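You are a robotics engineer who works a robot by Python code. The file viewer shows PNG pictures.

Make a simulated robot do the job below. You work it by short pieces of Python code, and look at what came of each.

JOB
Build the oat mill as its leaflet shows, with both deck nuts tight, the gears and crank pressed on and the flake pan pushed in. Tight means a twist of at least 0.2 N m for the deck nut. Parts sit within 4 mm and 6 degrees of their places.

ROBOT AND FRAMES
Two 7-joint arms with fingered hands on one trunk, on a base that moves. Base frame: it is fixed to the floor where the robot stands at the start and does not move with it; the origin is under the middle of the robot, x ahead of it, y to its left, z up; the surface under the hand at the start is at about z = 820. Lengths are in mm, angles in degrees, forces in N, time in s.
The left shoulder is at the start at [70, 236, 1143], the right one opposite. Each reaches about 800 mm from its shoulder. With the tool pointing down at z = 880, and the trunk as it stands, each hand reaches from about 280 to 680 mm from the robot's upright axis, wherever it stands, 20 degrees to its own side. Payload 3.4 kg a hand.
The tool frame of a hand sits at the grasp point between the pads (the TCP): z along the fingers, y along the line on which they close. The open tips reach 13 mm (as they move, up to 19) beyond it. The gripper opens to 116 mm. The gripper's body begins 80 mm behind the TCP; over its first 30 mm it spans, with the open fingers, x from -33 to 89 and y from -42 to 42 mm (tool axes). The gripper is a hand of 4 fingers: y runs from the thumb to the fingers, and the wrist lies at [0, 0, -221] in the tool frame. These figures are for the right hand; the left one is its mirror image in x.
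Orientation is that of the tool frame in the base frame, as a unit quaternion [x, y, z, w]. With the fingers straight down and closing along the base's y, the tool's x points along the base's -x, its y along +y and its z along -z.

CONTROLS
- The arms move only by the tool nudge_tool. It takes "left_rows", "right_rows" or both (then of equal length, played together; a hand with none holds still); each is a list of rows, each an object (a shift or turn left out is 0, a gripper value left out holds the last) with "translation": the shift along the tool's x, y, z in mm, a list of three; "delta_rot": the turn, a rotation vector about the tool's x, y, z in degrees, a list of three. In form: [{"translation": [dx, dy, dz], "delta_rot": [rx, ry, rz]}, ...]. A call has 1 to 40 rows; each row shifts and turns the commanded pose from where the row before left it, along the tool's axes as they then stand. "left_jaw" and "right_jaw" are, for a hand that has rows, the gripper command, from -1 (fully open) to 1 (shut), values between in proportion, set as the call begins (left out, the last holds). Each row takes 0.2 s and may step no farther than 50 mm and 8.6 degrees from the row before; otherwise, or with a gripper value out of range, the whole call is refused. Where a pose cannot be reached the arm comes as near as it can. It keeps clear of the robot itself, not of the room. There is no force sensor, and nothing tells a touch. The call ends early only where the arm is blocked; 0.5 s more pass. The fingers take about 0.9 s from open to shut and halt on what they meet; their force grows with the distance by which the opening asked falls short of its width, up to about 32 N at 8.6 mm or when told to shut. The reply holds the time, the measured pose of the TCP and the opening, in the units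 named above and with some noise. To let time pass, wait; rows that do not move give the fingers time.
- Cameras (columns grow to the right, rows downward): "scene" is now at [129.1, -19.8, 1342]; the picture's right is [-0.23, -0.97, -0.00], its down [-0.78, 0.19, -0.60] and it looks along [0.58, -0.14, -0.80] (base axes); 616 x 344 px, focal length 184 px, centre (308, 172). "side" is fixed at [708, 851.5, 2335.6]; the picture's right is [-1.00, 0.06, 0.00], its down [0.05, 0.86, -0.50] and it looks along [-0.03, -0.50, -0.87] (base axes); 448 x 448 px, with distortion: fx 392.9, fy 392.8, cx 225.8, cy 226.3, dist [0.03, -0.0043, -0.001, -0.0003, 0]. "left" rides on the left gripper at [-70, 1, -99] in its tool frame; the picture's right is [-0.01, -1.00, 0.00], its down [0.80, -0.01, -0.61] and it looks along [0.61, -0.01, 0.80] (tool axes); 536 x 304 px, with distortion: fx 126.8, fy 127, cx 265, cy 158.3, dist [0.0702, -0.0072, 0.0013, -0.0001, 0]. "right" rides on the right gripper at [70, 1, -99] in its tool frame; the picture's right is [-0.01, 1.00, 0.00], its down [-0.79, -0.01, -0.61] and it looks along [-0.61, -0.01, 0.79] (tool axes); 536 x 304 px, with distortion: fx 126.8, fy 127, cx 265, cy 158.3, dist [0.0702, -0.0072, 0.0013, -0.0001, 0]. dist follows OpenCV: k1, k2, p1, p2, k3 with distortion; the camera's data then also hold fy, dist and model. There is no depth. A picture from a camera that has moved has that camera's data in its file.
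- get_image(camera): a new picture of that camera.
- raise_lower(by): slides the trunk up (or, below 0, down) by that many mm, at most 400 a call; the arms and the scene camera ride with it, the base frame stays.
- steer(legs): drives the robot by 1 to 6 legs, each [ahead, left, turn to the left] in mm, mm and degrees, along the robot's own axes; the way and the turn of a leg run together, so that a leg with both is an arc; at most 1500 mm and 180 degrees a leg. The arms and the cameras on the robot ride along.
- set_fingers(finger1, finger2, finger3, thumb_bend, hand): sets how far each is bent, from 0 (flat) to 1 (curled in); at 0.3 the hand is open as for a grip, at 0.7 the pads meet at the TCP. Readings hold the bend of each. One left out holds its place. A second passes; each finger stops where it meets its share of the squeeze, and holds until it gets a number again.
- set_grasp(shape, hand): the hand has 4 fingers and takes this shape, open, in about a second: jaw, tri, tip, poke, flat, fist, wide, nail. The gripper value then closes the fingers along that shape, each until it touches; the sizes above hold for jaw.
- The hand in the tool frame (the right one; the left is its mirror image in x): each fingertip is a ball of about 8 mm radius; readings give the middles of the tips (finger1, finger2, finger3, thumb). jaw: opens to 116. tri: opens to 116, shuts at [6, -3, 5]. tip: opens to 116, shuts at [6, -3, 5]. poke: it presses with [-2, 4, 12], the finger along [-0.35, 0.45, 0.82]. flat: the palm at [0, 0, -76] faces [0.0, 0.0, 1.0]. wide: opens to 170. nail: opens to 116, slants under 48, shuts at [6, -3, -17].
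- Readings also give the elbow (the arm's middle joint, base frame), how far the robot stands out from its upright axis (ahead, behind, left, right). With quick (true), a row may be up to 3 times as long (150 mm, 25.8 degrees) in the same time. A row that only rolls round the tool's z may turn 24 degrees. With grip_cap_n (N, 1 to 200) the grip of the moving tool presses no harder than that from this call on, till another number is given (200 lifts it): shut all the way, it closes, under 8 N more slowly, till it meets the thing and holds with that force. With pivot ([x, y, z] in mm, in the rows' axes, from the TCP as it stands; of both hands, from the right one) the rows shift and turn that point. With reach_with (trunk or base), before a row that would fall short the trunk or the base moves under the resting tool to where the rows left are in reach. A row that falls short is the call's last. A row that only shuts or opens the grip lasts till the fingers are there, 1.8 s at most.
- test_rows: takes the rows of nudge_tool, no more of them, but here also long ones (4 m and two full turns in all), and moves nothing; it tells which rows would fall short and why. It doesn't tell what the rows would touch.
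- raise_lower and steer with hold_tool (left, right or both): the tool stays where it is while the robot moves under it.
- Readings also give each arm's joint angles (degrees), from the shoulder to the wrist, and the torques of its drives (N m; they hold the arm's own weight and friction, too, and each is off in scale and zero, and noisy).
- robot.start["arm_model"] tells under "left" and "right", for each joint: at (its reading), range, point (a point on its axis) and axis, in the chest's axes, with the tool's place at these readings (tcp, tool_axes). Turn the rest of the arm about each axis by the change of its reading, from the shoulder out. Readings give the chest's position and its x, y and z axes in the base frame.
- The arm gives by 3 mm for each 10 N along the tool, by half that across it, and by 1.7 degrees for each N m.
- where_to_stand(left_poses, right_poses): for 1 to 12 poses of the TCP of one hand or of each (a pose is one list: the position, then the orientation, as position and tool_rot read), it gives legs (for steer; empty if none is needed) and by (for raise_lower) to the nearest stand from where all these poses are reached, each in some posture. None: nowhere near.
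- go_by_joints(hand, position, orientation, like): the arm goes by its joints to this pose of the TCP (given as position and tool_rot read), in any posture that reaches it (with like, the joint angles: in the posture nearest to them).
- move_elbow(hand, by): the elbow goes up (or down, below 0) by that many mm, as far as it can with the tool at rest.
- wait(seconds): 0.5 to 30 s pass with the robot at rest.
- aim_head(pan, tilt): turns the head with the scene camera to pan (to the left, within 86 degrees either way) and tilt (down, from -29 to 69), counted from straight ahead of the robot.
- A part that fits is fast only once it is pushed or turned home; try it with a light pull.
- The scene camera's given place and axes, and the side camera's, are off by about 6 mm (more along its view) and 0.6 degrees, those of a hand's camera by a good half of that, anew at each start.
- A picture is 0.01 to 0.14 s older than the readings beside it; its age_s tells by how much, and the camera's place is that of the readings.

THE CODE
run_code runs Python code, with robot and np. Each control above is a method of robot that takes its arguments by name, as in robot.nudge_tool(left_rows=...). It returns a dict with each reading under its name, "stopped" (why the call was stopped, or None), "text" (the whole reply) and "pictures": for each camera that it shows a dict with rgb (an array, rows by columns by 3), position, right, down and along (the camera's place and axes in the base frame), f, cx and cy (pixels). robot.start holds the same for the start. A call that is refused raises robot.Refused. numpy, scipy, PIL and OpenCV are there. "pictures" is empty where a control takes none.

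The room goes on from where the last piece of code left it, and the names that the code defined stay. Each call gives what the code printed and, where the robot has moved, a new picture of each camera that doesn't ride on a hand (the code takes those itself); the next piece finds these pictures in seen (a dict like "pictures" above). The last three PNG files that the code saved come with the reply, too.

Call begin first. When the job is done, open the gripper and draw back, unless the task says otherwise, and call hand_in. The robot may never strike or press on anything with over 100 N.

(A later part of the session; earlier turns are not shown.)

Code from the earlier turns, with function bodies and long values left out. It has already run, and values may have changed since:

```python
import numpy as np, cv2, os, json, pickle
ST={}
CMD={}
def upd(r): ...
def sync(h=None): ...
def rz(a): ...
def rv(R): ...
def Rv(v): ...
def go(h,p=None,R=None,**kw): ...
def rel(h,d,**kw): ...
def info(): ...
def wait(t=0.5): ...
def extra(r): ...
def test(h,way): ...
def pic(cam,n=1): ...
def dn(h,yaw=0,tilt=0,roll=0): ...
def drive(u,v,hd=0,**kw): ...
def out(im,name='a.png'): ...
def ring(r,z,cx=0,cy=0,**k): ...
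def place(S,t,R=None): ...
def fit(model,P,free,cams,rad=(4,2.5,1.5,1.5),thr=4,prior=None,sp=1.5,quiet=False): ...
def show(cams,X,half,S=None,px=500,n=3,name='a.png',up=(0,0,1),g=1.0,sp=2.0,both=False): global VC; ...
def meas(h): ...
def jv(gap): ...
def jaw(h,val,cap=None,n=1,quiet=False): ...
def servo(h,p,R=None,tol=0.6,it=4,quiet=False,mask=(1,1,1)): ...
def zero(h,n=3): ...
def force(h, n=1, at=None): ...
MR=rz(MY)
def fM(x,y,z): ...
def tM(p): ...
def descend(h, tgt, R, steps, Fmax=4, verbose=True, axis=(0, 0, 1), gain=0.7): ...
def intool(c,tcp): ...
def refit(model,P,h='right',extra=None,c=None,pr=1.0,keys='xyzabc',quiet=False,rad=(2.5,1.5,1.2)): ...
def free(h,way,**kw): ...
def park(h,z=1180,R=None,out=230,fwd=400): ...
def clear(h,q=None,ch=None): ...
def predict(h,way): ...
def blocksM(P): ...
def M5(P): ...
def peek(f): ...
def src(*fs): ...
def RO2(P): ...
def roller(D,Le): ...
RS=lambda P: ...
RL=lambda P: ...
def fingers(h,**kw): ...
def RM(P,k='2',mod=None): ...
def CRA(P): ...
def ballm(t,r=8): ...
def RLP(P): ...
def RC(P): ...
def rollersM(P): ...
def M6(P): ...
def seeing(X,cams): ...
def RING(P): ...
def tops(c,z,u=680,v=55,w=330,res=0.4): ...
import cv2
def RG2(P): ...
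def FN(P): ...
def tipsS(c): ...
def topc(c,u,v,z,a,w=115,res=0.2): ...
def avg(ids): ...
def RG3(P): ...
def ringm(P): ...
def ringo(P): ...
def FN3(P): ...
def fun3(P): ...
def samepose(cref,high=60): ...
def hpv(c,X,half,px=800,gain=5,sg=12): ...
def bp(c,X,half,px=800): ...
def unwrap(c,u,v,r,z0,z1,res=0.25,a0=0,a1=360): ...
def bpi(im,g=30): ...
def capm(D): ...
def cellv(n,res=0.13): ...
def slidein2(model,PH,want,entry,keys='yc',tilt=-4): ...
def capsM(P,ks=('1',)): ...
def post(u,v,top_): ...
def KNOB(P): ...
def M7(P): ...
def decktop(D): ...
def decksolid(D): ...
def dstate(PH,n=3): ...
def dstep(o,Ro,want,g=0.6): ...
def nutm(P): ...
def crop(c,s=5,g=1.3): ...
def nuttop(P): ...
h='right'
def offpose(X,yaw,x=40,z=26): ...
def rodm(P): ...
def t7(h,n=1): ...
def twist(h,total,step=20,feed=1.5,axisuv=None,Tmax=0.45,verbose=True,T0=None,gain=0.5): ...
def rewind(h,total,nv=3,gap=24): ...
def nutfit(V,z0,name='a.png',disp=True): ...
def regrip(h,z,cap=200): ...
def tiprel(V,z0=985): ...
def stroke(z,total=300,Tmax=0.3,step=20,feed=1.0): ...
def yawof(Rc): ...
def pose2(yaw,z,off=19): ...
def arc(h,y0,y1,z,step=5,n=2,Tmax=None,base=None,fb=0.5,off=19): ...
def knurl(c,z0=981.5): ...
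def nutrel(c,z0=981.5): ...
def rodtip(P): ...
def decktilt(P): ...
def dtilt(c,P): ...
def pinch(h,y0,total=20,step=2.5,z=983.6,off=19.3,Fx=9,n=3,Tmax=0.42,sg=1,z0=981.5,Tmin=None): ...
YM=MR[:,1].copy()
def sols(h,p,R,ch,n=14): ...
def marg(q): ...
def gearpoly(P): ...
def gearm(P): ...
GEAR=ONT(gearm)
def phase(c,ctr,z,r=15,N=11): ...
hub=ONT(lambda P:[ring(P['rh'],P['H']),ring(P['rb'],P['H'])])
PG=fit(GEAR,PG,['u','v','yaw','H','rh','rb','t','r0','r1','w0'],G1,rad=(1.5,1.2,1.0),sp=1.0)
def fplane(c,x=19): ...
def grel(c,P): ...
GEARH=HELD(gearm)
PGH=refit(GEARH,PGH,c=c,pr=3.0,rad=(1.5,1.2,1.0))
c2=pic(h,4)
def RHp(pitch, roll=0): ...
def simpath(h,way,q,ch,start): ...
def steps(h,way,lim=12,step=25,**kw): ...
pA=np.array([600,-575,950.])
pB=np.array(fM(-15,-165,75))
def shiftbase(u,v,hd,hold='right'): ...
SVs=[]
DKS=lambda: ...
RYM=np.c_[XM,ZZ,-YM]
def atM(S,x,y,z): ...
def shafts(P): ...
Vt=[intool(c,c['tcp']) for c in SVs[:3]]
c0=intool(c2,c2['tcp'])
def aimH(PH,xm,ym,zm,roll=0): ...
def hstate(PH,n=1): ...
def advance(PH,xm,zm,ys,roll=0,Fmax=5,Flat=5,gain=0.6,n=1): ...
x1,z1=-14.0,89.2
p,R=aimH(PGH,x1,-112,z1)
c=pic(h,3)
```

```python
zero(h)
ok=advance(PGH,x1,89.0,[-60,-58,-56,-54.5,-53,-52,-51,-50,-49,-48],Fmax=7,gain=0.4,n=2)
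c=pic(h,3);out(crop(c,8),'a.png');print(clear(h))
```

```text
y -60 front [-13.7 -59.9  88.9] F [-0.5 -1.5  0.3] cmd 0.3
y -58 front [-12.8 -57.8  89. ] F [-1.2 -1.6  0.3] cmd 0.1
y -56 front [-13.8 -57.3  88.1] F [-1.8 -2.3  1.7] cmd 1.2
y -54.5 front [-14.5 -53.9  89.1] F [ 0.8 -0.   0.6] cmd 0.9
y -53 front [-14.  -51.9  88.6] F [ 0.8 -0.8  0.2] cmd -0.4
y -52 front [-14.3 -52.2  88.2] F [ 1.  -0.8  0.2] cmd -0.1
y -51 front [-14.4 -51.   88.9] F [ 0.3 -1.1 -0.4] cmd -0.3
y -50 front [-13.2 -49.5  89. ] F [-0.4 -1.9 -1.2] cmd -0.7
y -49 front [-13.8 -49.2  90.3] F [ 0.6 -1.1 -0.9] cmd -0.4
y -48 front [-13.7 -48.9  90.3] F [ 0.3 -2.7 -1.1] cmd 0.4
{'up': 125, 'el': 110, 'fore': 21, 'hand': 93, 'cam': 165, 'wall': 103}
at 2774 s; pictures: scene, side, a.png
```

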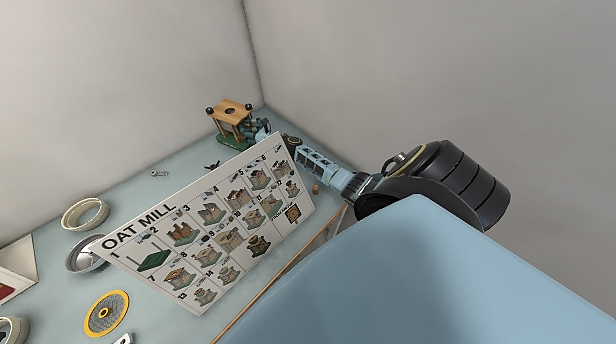

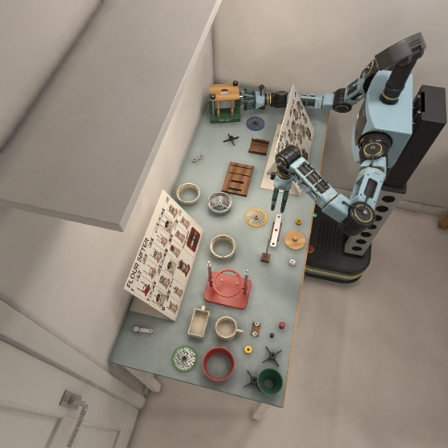

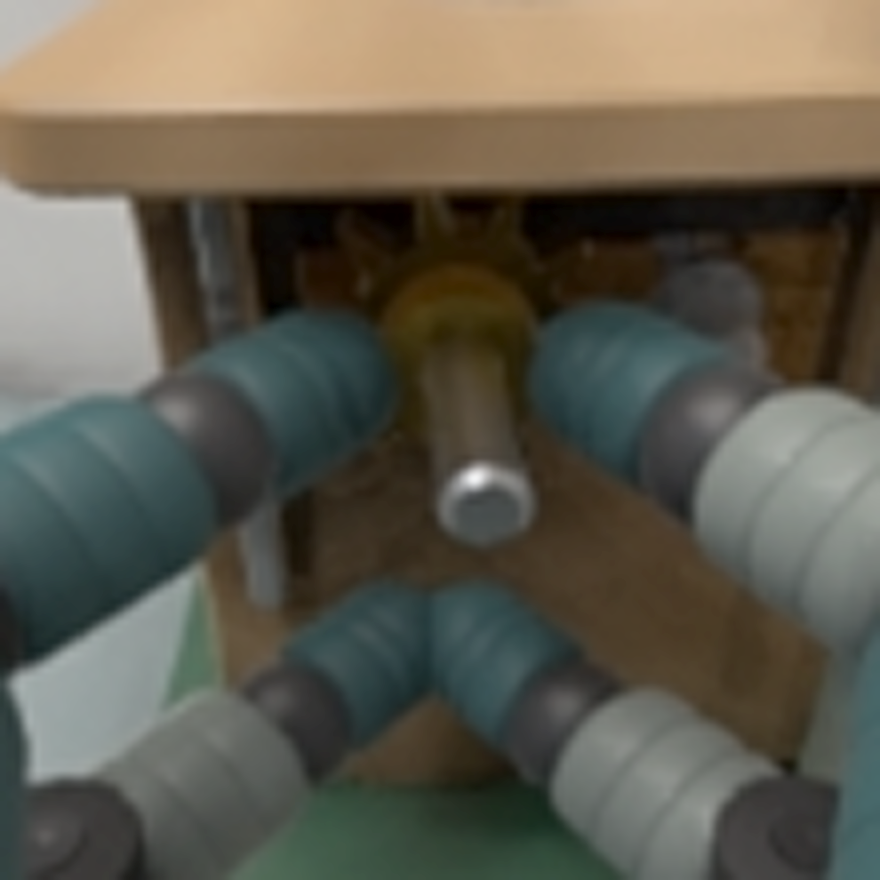

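```python
def shaftend(c,P0,xk='x1',zk='z1'):
    m=lambda P:atM([ring(3.6,0)],P['x'],P['y'],P['z'])
    P=fit(m,P0,['x','y'],[c],rad=(2.5,1.5,1.0),sp=0.7,quiet=True);return P
def push(PH,n,d=1.0,Fmax=12,Pse=None):
    for i in range(n):
        rel(h,YM*d,step=3,tol=20);X,F=hstate(PH,2);s=''
        print('front',X,'F',F,'cmd %.1f'%((CMD[h][0]-meas(h)[0])@YM),s)
        if -F[1]>Fmax: print('limit');break
push(PGH,10,1.0,12)
c=pic(h,3);out(crop(c,8),'a.png');print(clear(h))
```

```text
front [-13.9 -47.8  89.5] F [-0.9 -5.3 -1. ] cmd 0.4 
front [-13.6 -47.7  89.2] F [-2.3 -7.  -0.6] cmd 2.0 
front [-13.4 -48.3  89. ] F [-2.5 -9.1 -0.5] cmd 2.8 
front [-13.4 -48.2  89.1] F [ -2.  -11.4  -0.6] cmd 3.1 
front [-13.4 -47.5  89.2] F [ -2.8 -12.7   0.6] cmd 4.3 
limit
{'up': 123, 'el': 107, 'fore': 20, 'hand': 95, 'cam': 167, 'wall': 105}
at 2779 s; pictures: scene, side, a.png
```

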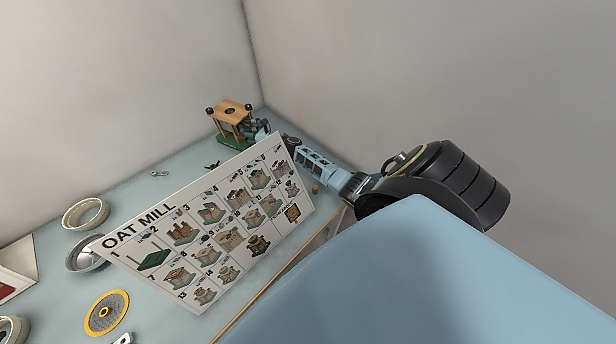

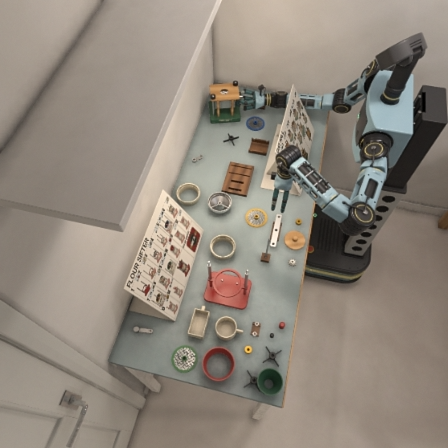

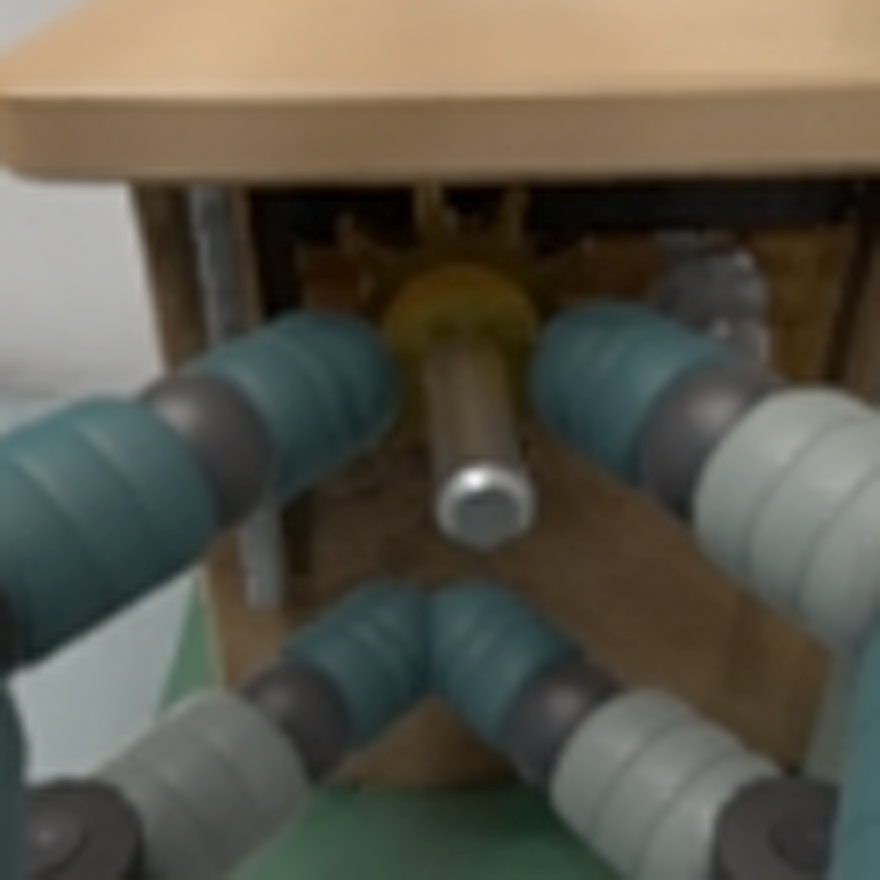

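```python
cP=c
for i in range(10):
    rel(h,-YM*1.2,step=3,tol=20);X,F=hstate(PGH,2);print('front',X,'F',F,'cmd %.1f'%((CMD[h][0]-meas(h)[0])@YM))
    if F[1]>8: break
c=pic(h,3);out(np.hstack([crop(cP,7),crop(c,7)]),'a.png')
```

```text
front [-13.8 -47.8  89. ] F [ -2.8 -12.5   0.9] cmd 3.0
front [-13.8 -47.7  89. ] F [-2.  -8.   0.7] cmd 1.9
front [-14.3 -47.3  89.2] F [-1.3 -3.  -0.2] cmd 0.2
front [-14.7 -47.7  89.3] F [ 0.1 -0.1 -0.8] cmd 0.0
front [-13.4 -48.3  89.5] F [-1.6  1.5 -0.6] cmd -1.0
front [-13.2 -49.9  88.9] F [-2.3  1.5 -1.2] cmd -0.5
front [-14.1 -51.1  89.7] F [-1.3  0.7  1. ] cmd -0.7
front [-14.1 -51.1  89.7] F [-1.1  1.2  0.8] cmd -1.9
front [-14.4 -51.9  88.3] F [0.5 6.3 0.3] cmd -2.1
front [-13.5 -56.9  88.7] F [-1.7 -1.7  1. ] cmd 1.4
at 2789 s; pictures: scene, side, a.png
```

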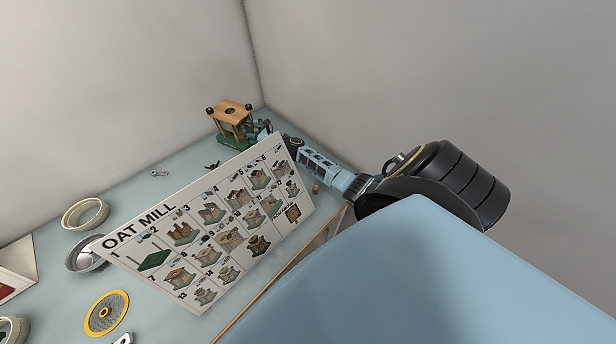

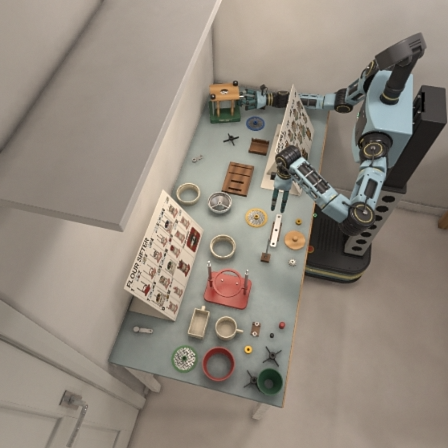

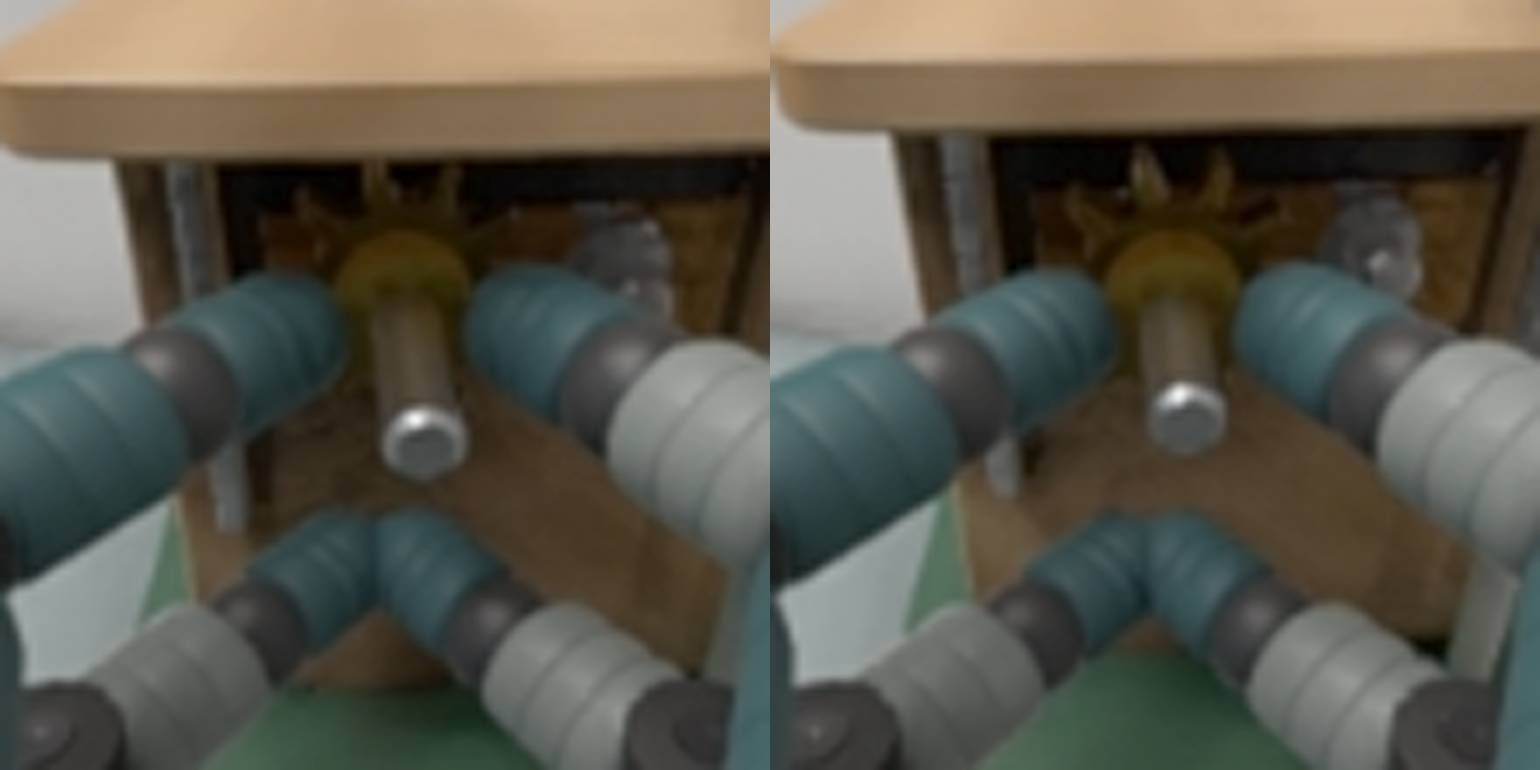

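```python
def blob(c,box,thr=0.6):
    x0,y0,x1_,y1=box;im=cv2.resize(c['rgb'][y0:y1,x0:x1_].astype(np.float32),None,fx=8,fy=8,interpolation=cv2.INTER_CUBIC)
    return im
def protr(c,s0):
    ct=intool(c,c['tcp'])
    m=lambda P:[ring(3.7,PGH['z']-16.7-P['s'],PGH['x'],P['y'])]
    P=fit(m,dict(s=s0,y=4.6),['s','y'],[ct],rad=(2.5,1.5,1.0),sp=0.7,quiet=True);return P['s']
print(protr(cP,27),protr(c,23))
s=protr(c,23)
for i in range(19):
    rel(h,YM*0.9,step=3,tol=20);c=pic(h,2);X,F=hstate(PGH,2);s=protr(c,s+0.4);print('front',X,'F',F,'cmd %.1f'%((CMD[h][0]-meas(h)[0])@YM),'protr %.2f'%s)
    if -F[1]>16.5: break
out(np.hstack([crop(cP,7),crop(c,7)]),'a.png')
```

```text
25.14132029055431 19.90153596961713
front [-13.5 -54.6  88.9] F [-0.9 -0.3 -0. ] cmd 0.0 protr 21.91
front [-13.6 -53.1  88.3] F [-1.7 -2.2 -0.3] cmd -0.6 protr 23.65
front [-13.6 -53.   88.3] F [-1.8 -1.5 -0.3] cmd 0.3 protr 23.70
front [-13.5 -52.8  88.3] F [-2.7 -3.  -0.7] cmd 0.9 protr 23.73
front [-12.9 -51.5  89.8] F [-0.5 -2.9 -0. ] cmd 0.6 protr 25.19
front [-13.6 -49.9  89.6] F [-0.3 -1.  -0.6] cmd -0.1 protr 25.85
front [-13.7 -49.9  89.7] F [-0.7 -2.9 -0.1] cmd 0.8 protr 25.53
front [-13.  -48.8  88.2] F [-1.5 -3.9  1.1] cmd 0.5 protr 25.06
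front [-13.1 -48.6  89.3] F [-1.5 -3.6  0.3] cmd 1.3 protr 25.09
front [-13.6 -48.4  89.2] F [-2.6 -8.3 -0.8] cmd 2.0 protr 25.39
front [-13.6 -48.4  89.3] F [-2.9 -9.4 -0.6] cmd 2.8 protr 25.06
front [-13.7 -48.3  89.3] F [ -3.1 -10.4  -0.6] cmd 2.4 protr 24.99
front [-13.8 -47.   88.7] F [ -2.8 -12.7  -0.4] cmd 3.1 protr 25.00
front [-14.2 -46.5  88.5] F [ -3.9 -14.2  -0.4] cmd 3.6 protr 25.04
front [-13.9 -46.9  89.2] F [ -3.8 -16.3  -0.4] cmd 4.8 protr 24.99
front [-13.9 -46.7  89.2] F [ -4.5 -19.   -1.1] cmd 5.6 protr 25.08
at 2804 s; pictures: scene, side, a.png
```

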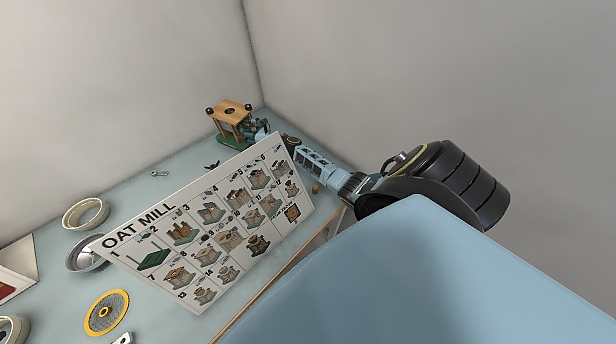

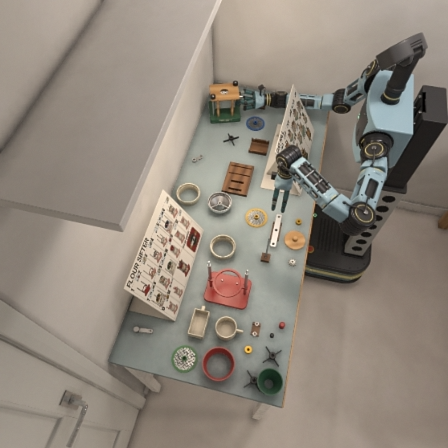

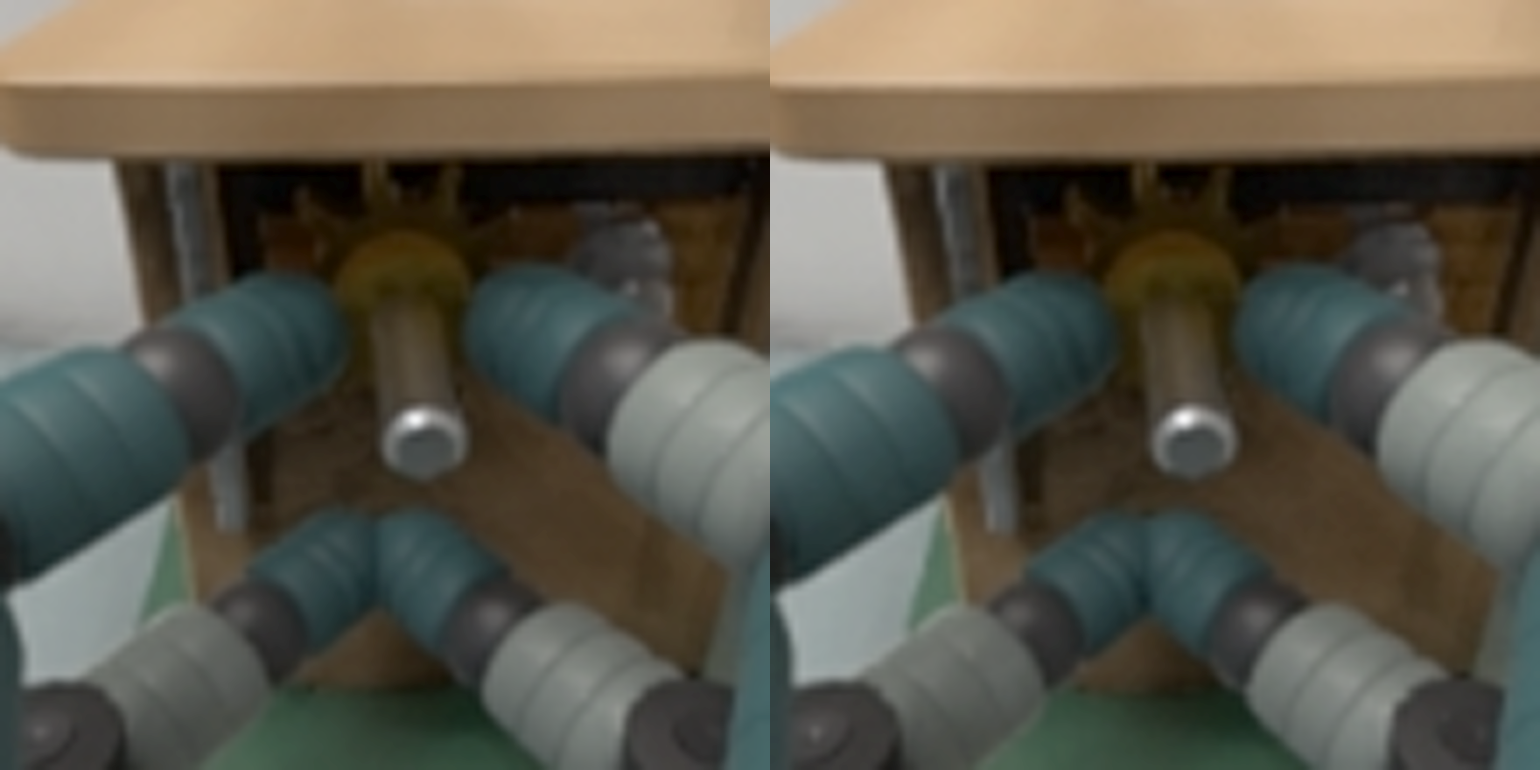

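```python
rel(h,-YM*4.5,step=2,tol=20);print(hstate(PGH,2))
jaw(h,jv(28),cap=200,n=3);print(hstate(PGH,1));rel(h,-YM*10,step=4,tol=20);print(hstate(PGH,1));rel(h,-YM*45,step=10,tol=20);sync(h)
SB=[]
for pm in ((-15,-135,62),(30,-140,70),(-52,-140,70)):
    steps(h,[(np.array(fM(*pm)),RHp(90))],step=12,jaw=jv(70));SB.append(pic(h,3))
def gearM(P,k=''): 
    return place(gearm(PG),np.array(fM(P['x'],P['y'],P['z'])),RYM@rz(P['ph']))
best=[]
for ph in range(0,33,4):
    Q=fit(gearM,dict(x=-14,y=-48,z=89.2,ph=ph),['x','z','ph'],SB,rad=(1.5,1.0),sp=1.0,quiet=True);best.append(round(Q['ph']%32.73,1))
print(best)
show(SB,fM(-5,-65,89),32,S=None,px=600,n=3,name='a.png',g=1.8)
```

```text
(array([-14. , -46.7,  89.8]), array([-3.9, -8.1, -1.3]))
right jaw 0.52 gap 29.3 tips [[18.9, 21.8, 3.7], [-19.8, 22.2, 5.4], [-20.2, -21.8, 5.2], [18.3, -23.6, 4.0]]
(array([-12.1, -45. ,  90.5]), array([-0.8, -2.5,  1.5]))
(array([-11.4, -56.1,  89.5]), array([0.8, 2.5, 0.2]))
[1.9, 22.8, -0.9, 80.6, 131.5, -22.6, -19.8] {'up': 178, 'el': 162, 'fore': 54, 'hand': 80, 'cam': 130, 'wall': 75} el [ 163. -576.  975.]
[5.1, 29.1, -1.4, 75.8, 135.7, -25.4, -17.8] {'up': 184, 'el': 168, 'fore': 93, 'hand': 121, 'cam': 159, 'wall': 31} el [ 176. -603.  989.]
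[-2.9, 22.9, -3.9, 89.6, 131.0, -15.3, -19.0] {'up': 194, 'el': 178, 'fore': 29, 'hand': 41, 'cam': 99, 'wall': 81} el [ 141. -576.  969.]
[1.2, 3.0, 5.2, 12.2, 15.8, 20.4, 23.8, 29.5, 0.7]
at 2814 s; pictures: scene, side, a.png
```

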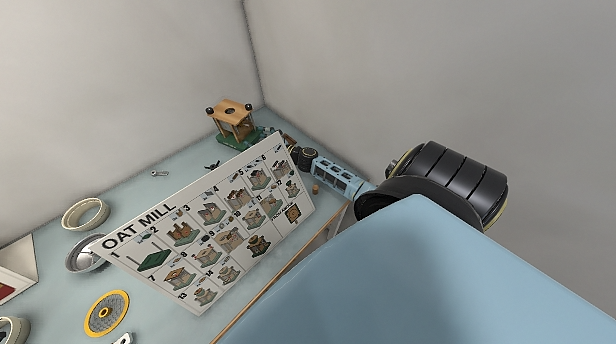

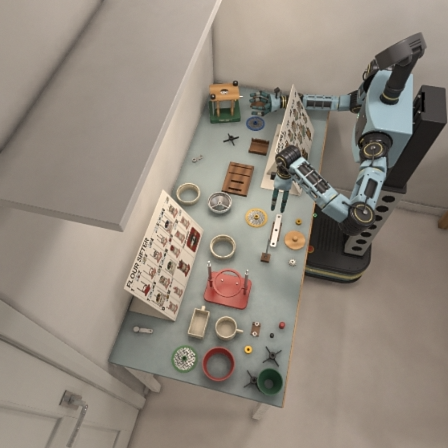

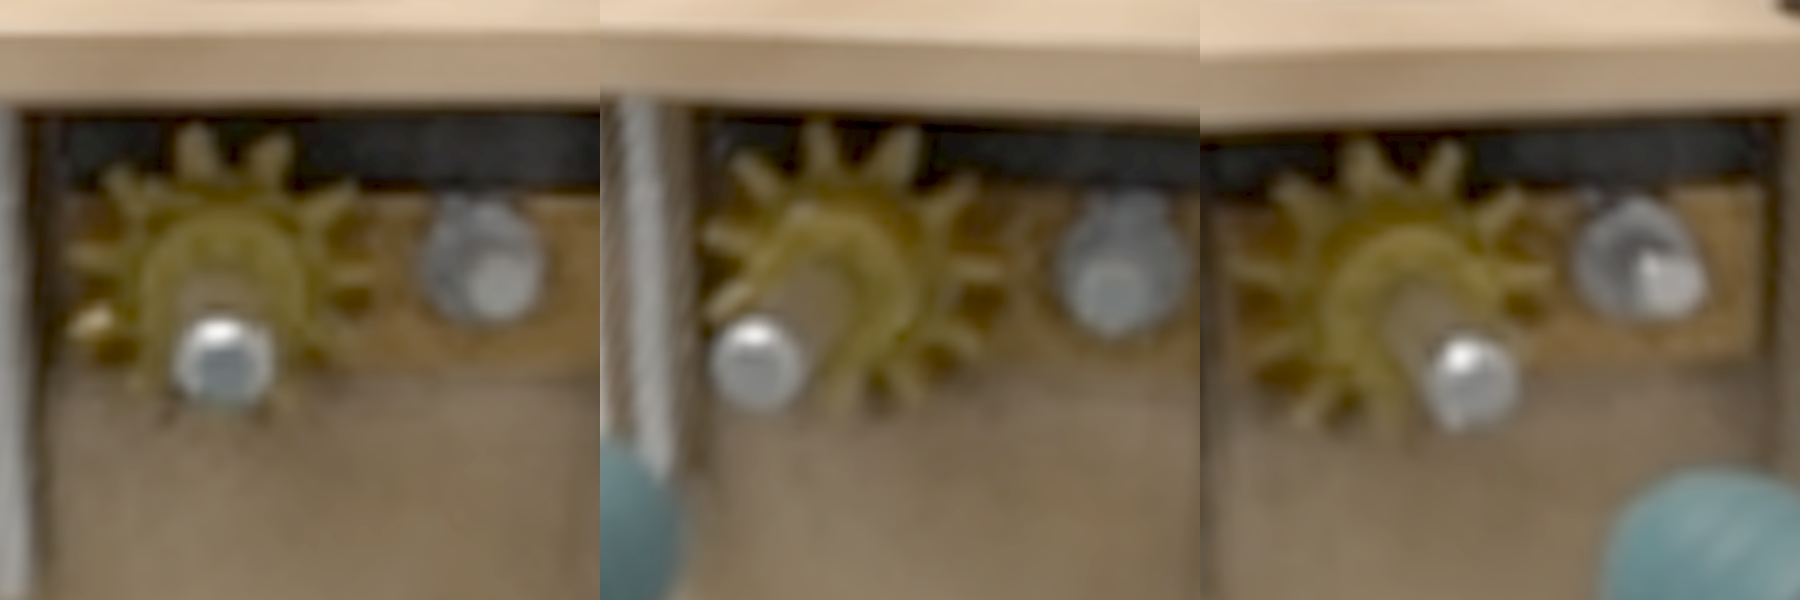

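```python
def leave_mill():
    sync(h);steps(h,[(pB,RHp(90))],step=15,jaw=jv(30))
    shiftbase(45,-185,0);shiftbase(35,-131,0)
    steps(h,[(pA+(pB-pA)*t,RHp(40+50*t)) for t in (0.75,0.5,0.25,0.0)],lim=8)
    r=upd(robot.raise_lower(by=float(1365-ST['chest position'][2]),hold_tool='right'));print(extra(r));wait();sync()
    steps(h,[(np.array([520,-590,950.]),RHp(0)),(np.array([520,-600,1080.]),dn(h,-161)),(np.array([500,-595,1120.]),dn(h,-70)),(np.array([480,-540,1170.]),dn(h,-30))],lim=8,step=35)
    park('right',1200);park('left',1200);info()
leave_mill()
```

```text
[-4.5, 26.6, 0.7, 88.4, 132.6, -21.1, -16.7] {'up': 209, 'el': 193, 'fore': 69, 'hand': 77, 'cam': 112, 'wall': 63} el [ 137. -592.  980.]
 None
base [  47.8 -186.7   -0.3] [-0.5, 29.9, 2.2, 80.7, 136.0, -27.2, -17.3] {'up': 197, 'el': 181, 'fore': 61, 'hand': 75, 'cam': 111, 'wall': 67} el [ 142. -556.  988.]
 None
base [  36.2 -130.7    0. ] [5.8, 32.4, 5.1, 68.5, 136.7, -36.2, -17.4] {'up': 183, 'el': 168, 'fore': 52, 'hand': 77, 'cam': 111, 'wall': 65} el [ 155. -513.  996.]
[-0.3, 49.7, -4.7, 81.2, 131.1, -22.4, 5.1] {'up': 237, 'el': 221, 'fore': 75, 'hand': 70, 'cam': 105, 'wall': 59} el [ 130. -573. 1045.]
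[6.3, 71.1, -23.7, 87.6, 125.8, -14.7, 30.3] {'up': 281, 'el': 267, 'fore': 85, 'hand': 72, 'cam': 107, 'wall': 33} el [ 143. -619. 1127.]
[25.9, 79.9, -43.8, 90.8, 103.3, -22.4, 61.8] {'up': 292, 'el': 281, 'fore': 84, 'hand': 68, 'cam': 110, 'wall': 22} el [ 154. -632. 1172.]
[34.4, 78.2, -44.7, 89.3, 90.6, -41.1, 74.1] {'up': 284, 'el': 271, 'fore': 84, 'hand': 69, 'cam': 124, 'wall': 24} el [ 163. -632. 1176.]

[46.2, 59.9, -60.6, 69.1, 73.7, -73.7, 77.2] {'up': 260, 'el': 244, 'fore': 89, 'hand': 58, 'cam': 122, 'wall': 65} el [ 232. -590. 1264.]
[55.7, 68.9, -56.3, 81.0, 78.0, -89.3, 79.3] {'up': 308, 'el': 292, 'fore': 195, 'hand': 90, 'cam': 153, 'wall': 41} el [ 211. -611. 1310.]
[56.2, 74.5, -54.1, 88.4, 81.3, -92.5, -9.0] {'up': 335, 'el': 320, 'fore': 225, 'hand': 107, 'cam': 116, 'wall': 30} el [ 192. -624. 1327.]
[59.7, 76.3, -50.7, 101.4, 85.0, -100.4, -37.9] {'up': 345, 'el': 330, 'fore': 261, 'hand': 128, 'cam': 177, 'wall': 29} el [ 186. -627. 1339.]
base [  36.2 -130.7    0. ] chest z 1364.4 travel [-871.0, 69.0] t 2840.5
left [ 437.8   97.7 1202. ] z [-0.001, -0.004, -1.0] x [1.0, 0.001, -0.001] elbow [ 257.6  329.2 1328.6] q [71.9, 60.4, -58.7, 121.4, 90.3, -107.5, -31.2] gap 116.2 jaw
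right [ 439.2 -364.4 1198.4] z [-0.008, -0.003, -1.0] x [-1.0, 0.005, 0.008] elbow [ 256.2 -592.2 1327.5] q [70.6, 60.4, -58.1, 120.5, 89.3, -107.7, -32.3] gap 30.9 jaw
at 2841 s; pictures: scene, side
```

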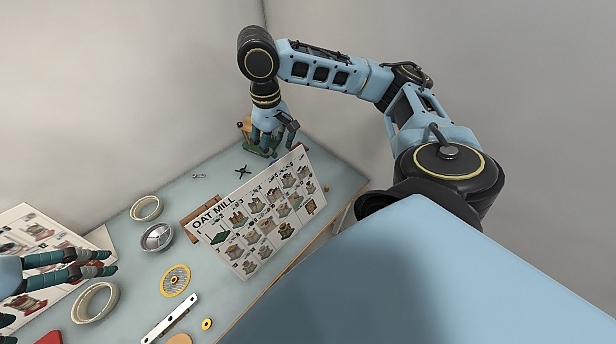

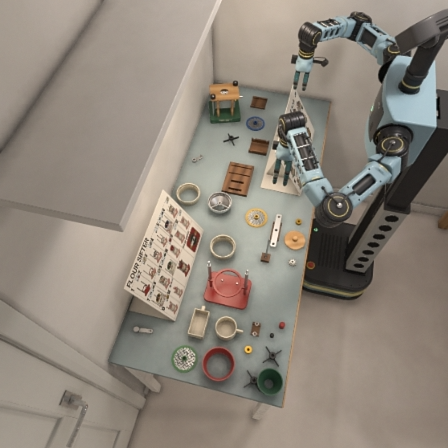

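```python
drive(20,300,10);sync(h)
w=[(np.array([400,230,1150.]),dn(h,0)),(np.array([345,282,1050.]),dn(h,0)),(np.array([345,282,920.]),dn(h,0))];predict(h,w);print(test(h,w))
steps(h,w,jaw=jv(50),step=35);G2=[pic(h,3)]
for p_ in ([300,280,885.],[350,282,872.]):
    steps(h,[(np.array(p_),dn(h,0))],step=20);G2.append(pic(h,3))
show(G2,[320,282,828],28,S=None,px=600,n=3,name='a.png',g=1.0)
```

```text
base [ 18.8 301.4   9.5]
predict True [ 48.  33. -90. 112.  49. -82.   1.] {'up': 139, 'el': 124, 'fore': 128, 'hand': 40, 'cam': 143, 'wall': 496}
every row is in reach
True
[70.4, 45.3, -69.5, 127.1, 82.5, -103.5, -2.2] {'up': 194, 'el': 179, 'fore': 204, 'hand': 203, 'cam': 269, 'wall': 495} el [ 355.  -63. 1305.]
[60.5, 35.2, -81.7, 126.3, 65.2, -96.2, 7.3] {'up': 154, 'el': 139, 'fore': 164, 'hand': 122, 'cam': 211, 'wall': 494} el [ 359.  -24. 1250.]
[50.6, 33.1, -93.3, 112.3, 49.1, -80.6, 3.6] {'up': 139, 'el': 124, 'fore': 129, 'hand': 43, 'cam': 147, 'wall': 517} el [ 337.  -18. 1207.]
[45.5, 32.2, -97.4, 111.9, 42.2, -78.2, 7.2] {'up': 140, 'el': 125, 'fore': 127, 'hand': 81, 'cam': 182, 'wall': 532} el [ 319.  -15. 1190.]
[46.8, 30.3, -95.0, 102.3, 46.6, -73.8, -0.6] {'up': 139, 'el': 124, 'fore': 83, 'hand': 36, 'cam': 137, 'wall': 526} el [ 325.   -5. 1190.]
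at 2852 s; pictures: scene, side, a.png
```

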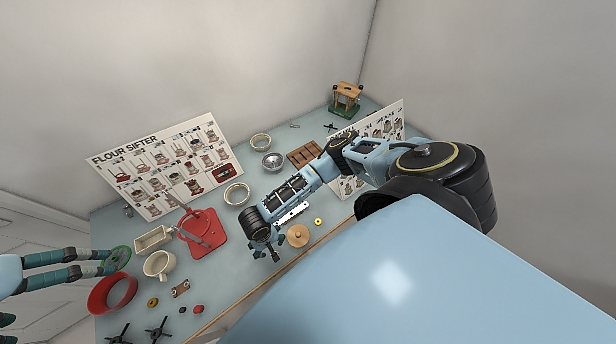

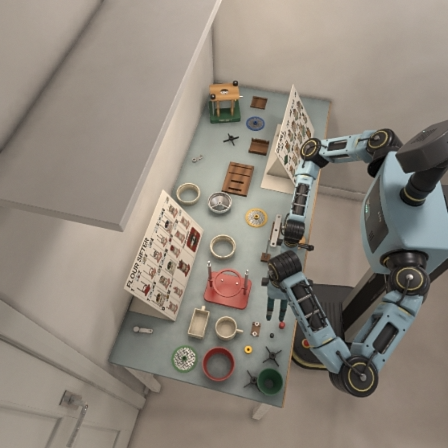

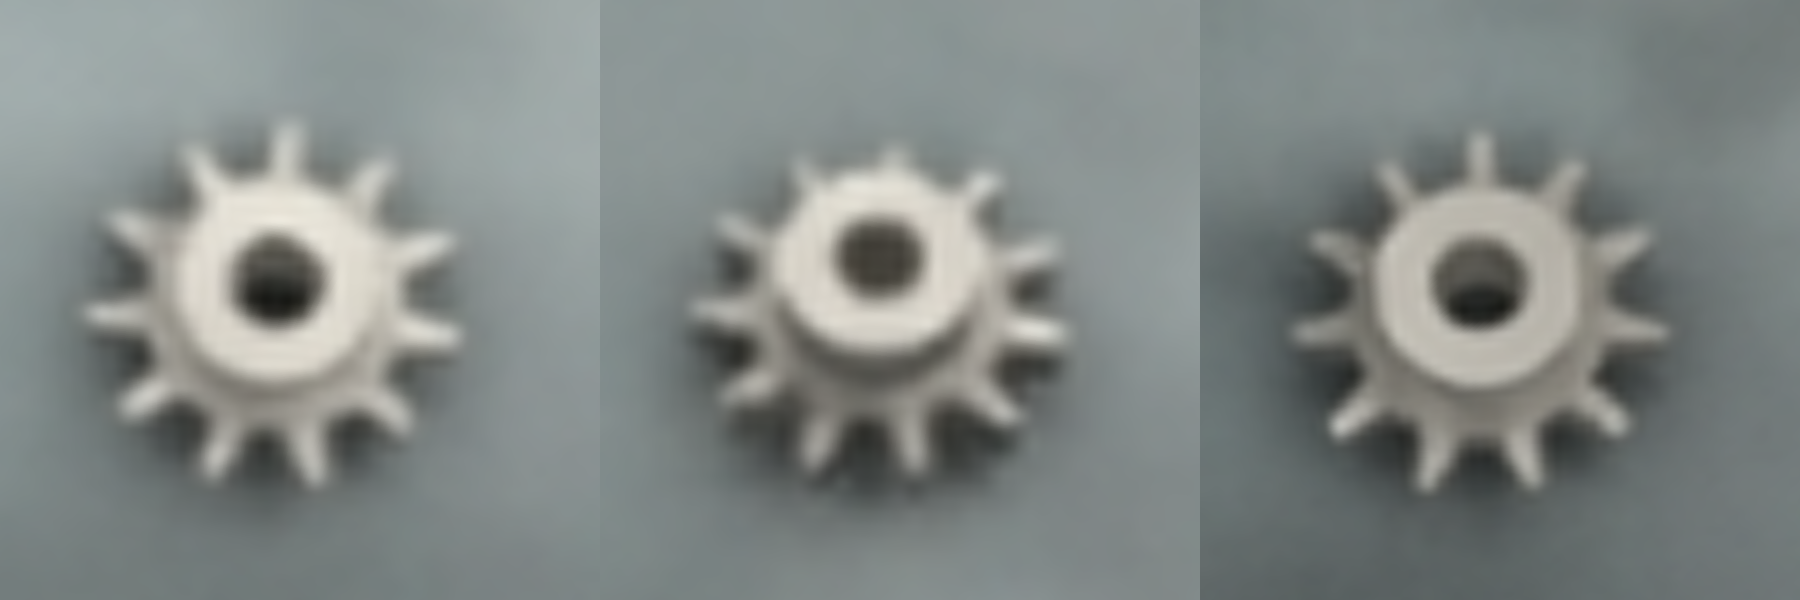

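```python
PW=dict(PG);PW.update(u=320.5,v=284,yaw=-2)
PW=fit(hub,PW,['u','v'],G2,rad=(3,2,1.2),sp=1.0);PW=fit(GEAR,PW,['u','v','yaw'],G2,rad=(2,1.2,1.0),sp=1.0)
fit(GEAR,PW,['u','v','yaw','H','rh','rb','t','r0','r1'],G2,rad=(1.5,1.2,1.0),sp=1.0)
def pickgear(PW,yaw):
    R=dn(h,yaw);off=np.array([19,0,0.]);g=np.array([PW['u'],PW['v'],840.0])-R@off
    free(h,[(g+[0,0,32],R)],step=15,jaw=jv(22),cap=200);servo(h,g+[0,0,22],R,tol=0.7);zero(h)
    c=pic(h,3);P3=fit(GEAR,PW,['u','v','yaw'],[c],rad=(2,1.2,1.0),sp=1.0);g[:2]=(np.array([P3['u'],P3['v'],0])-R@off)[:2]
    descend(h,g,R,[14,8,4,2.5],Fmax=4.5,gain=0.6,verbose=False)
    for i in range(3):
        c=pic(h,2);r,Q=grel(c,P3);print(r);e=np.array([r[0]-19,r[1],0])
        if np.linalg.norm(e)<0.6: break
        rel(h,0.7*(R@e),step=2)
    for i in range(5):
        m=meas(h);F=force(h);print(m[0][2],F)
        if F[2]>3.2 or m[0][2]<839.2: break
        rel(h,(0,0,-1.1),step=2)
    c=pic(h,2);print(grel(c,P3)[0]);return R,P3,c
R,P3,c=pickgear(PW,PW['yaw']+8.2);print(clear(h));out(crop(c,8,1.0),'a.png')
```

```text
fit u=319.3(0.2) v=284.0(0.1) n 282 med 0.14
fit u=319.3(0.1) v=284.0(0.1) yaw=-3.8(0.4) n 1303 med 0.18
fit u=319.8(0.3) v=284.0(0.1) yaw=-3.9(0.4) H=15.5(0.7) rh=9.1(0.1) rb=4.0(0.1) t=6.7(0.8) r0=12.3(0.2) r1=17.3(0.3) n 1299 med 0.18
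servo right [337.9 285.7 862.5] e [ 0.3 -0.2 -0.5] [ 0.  -0.1  0.3] n 2
fit u=318.6(0.1) v=284.3(0.1) yaw=-3.7(0.7) n 366 med 0.18
[18.7 -0.1 22.3]
842.9906776417357 [ 0.5 -0.7  0.7]
841.892746306934 [-0.  -0.7  1.6]
840.0056730176152 [ 0.5 -0.3  2.5]
840.0318234779302 [-0.1 -0.2  3.2]
838.6863282653977 [-0.2 -0.3  5.2]
[19.  -0.7 18. ]
{'up': 142, 'el': 127, 'fore': 73, 'hand': 48, 'cam': 149, 'wall': 530}
at 2860 s; pictures: scene, side, a.png
```

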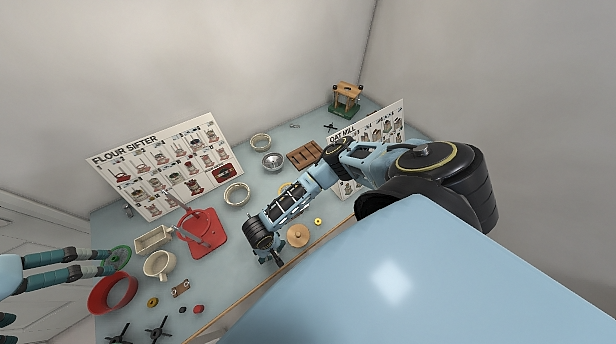

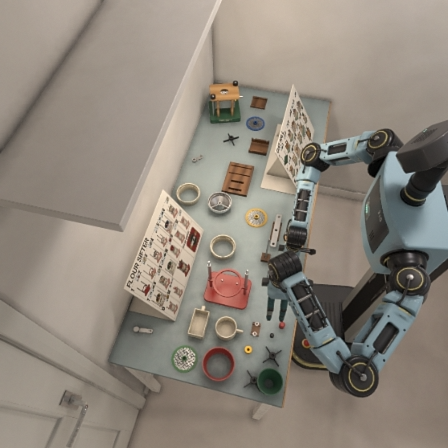

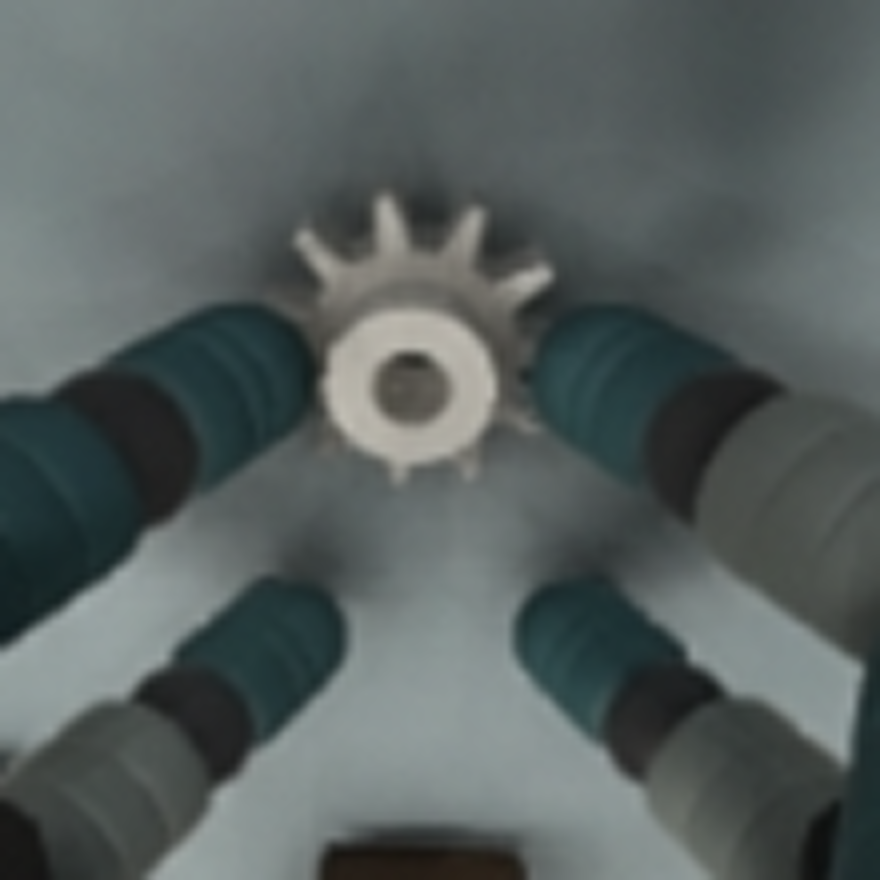

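```python
rel(h,(0,0,0.6),step=2)
jaw(h,1,cap=7,n=4);print(force(h),meas(h)[0]);ca=pic(h,2)
jaw(h,1,cap=20,n=3);print(force(h),meas(h)[0])
m=meas(h);descend(h,m[0],R,[2,5,12],Fmax=9,verbose=False);cb=pic(h,2)
rel(h,(0,0,45),step=10);wait(1.5);print(ST['right_fingertips']);cc=pic(h,4)
out(np.hstack([crop(c_,6,1.0) for c_ in (ca,cb,cc)]),'a.png')
tp=np.array(ST['right_fingertips']);PWH=dict(PG);PWH.update(x=19.0,y=(tp[0,1]+tp[3,1])/2+0.4,z=19.7,a=0,b=0,c=0,R0=R.T@rz(P3['yaw']))
PWH=refit(GEARH,PWH,c=cc,pr=3.0,rad=(2,1.2,1.0))
show([intool(cc,cc['tcp'])],[19,2,12],24,S=GEARH(PWH),px=600,n=1,name='b.png',up=(1,0,0),g=1.0,sp=1.0)
```

```text
right jaw 1 gap 7.0 tips [[19.1, 21.0, 4.4], [-19.2, 5.8, 4.1], [-18.5, -6.1, 4.4], [18.8, -12.3, 5.3]]
[-0.1 -1.4  5.7] [337.4 284.9 840.6]
right jaw 1 gap 7.7 tips [[19.1, 21.0, 4.4], [-18.5, 4.4, 2.6], [-19.1, -4.5, 2.1], [18.8, -12.3, 5.3]]
[-0.2 -1.2  5.3] [337.4 284.8 840.5]
[[19.3, 20.9, 5.1], [-18.5, 4.4, 2.6], [-19.1, -4.5, 2.1], [19.9, -11.5, 4.6]]
fit x=18.6(0.7) y=5.8(0.3) z=19.6(1.3) a=1.7(1.3) b=-0.6(1.4) c=-0.7(0.8) n 190 med 0.17
at 2868 s; pictures: scene, side, a.png, b.png
```

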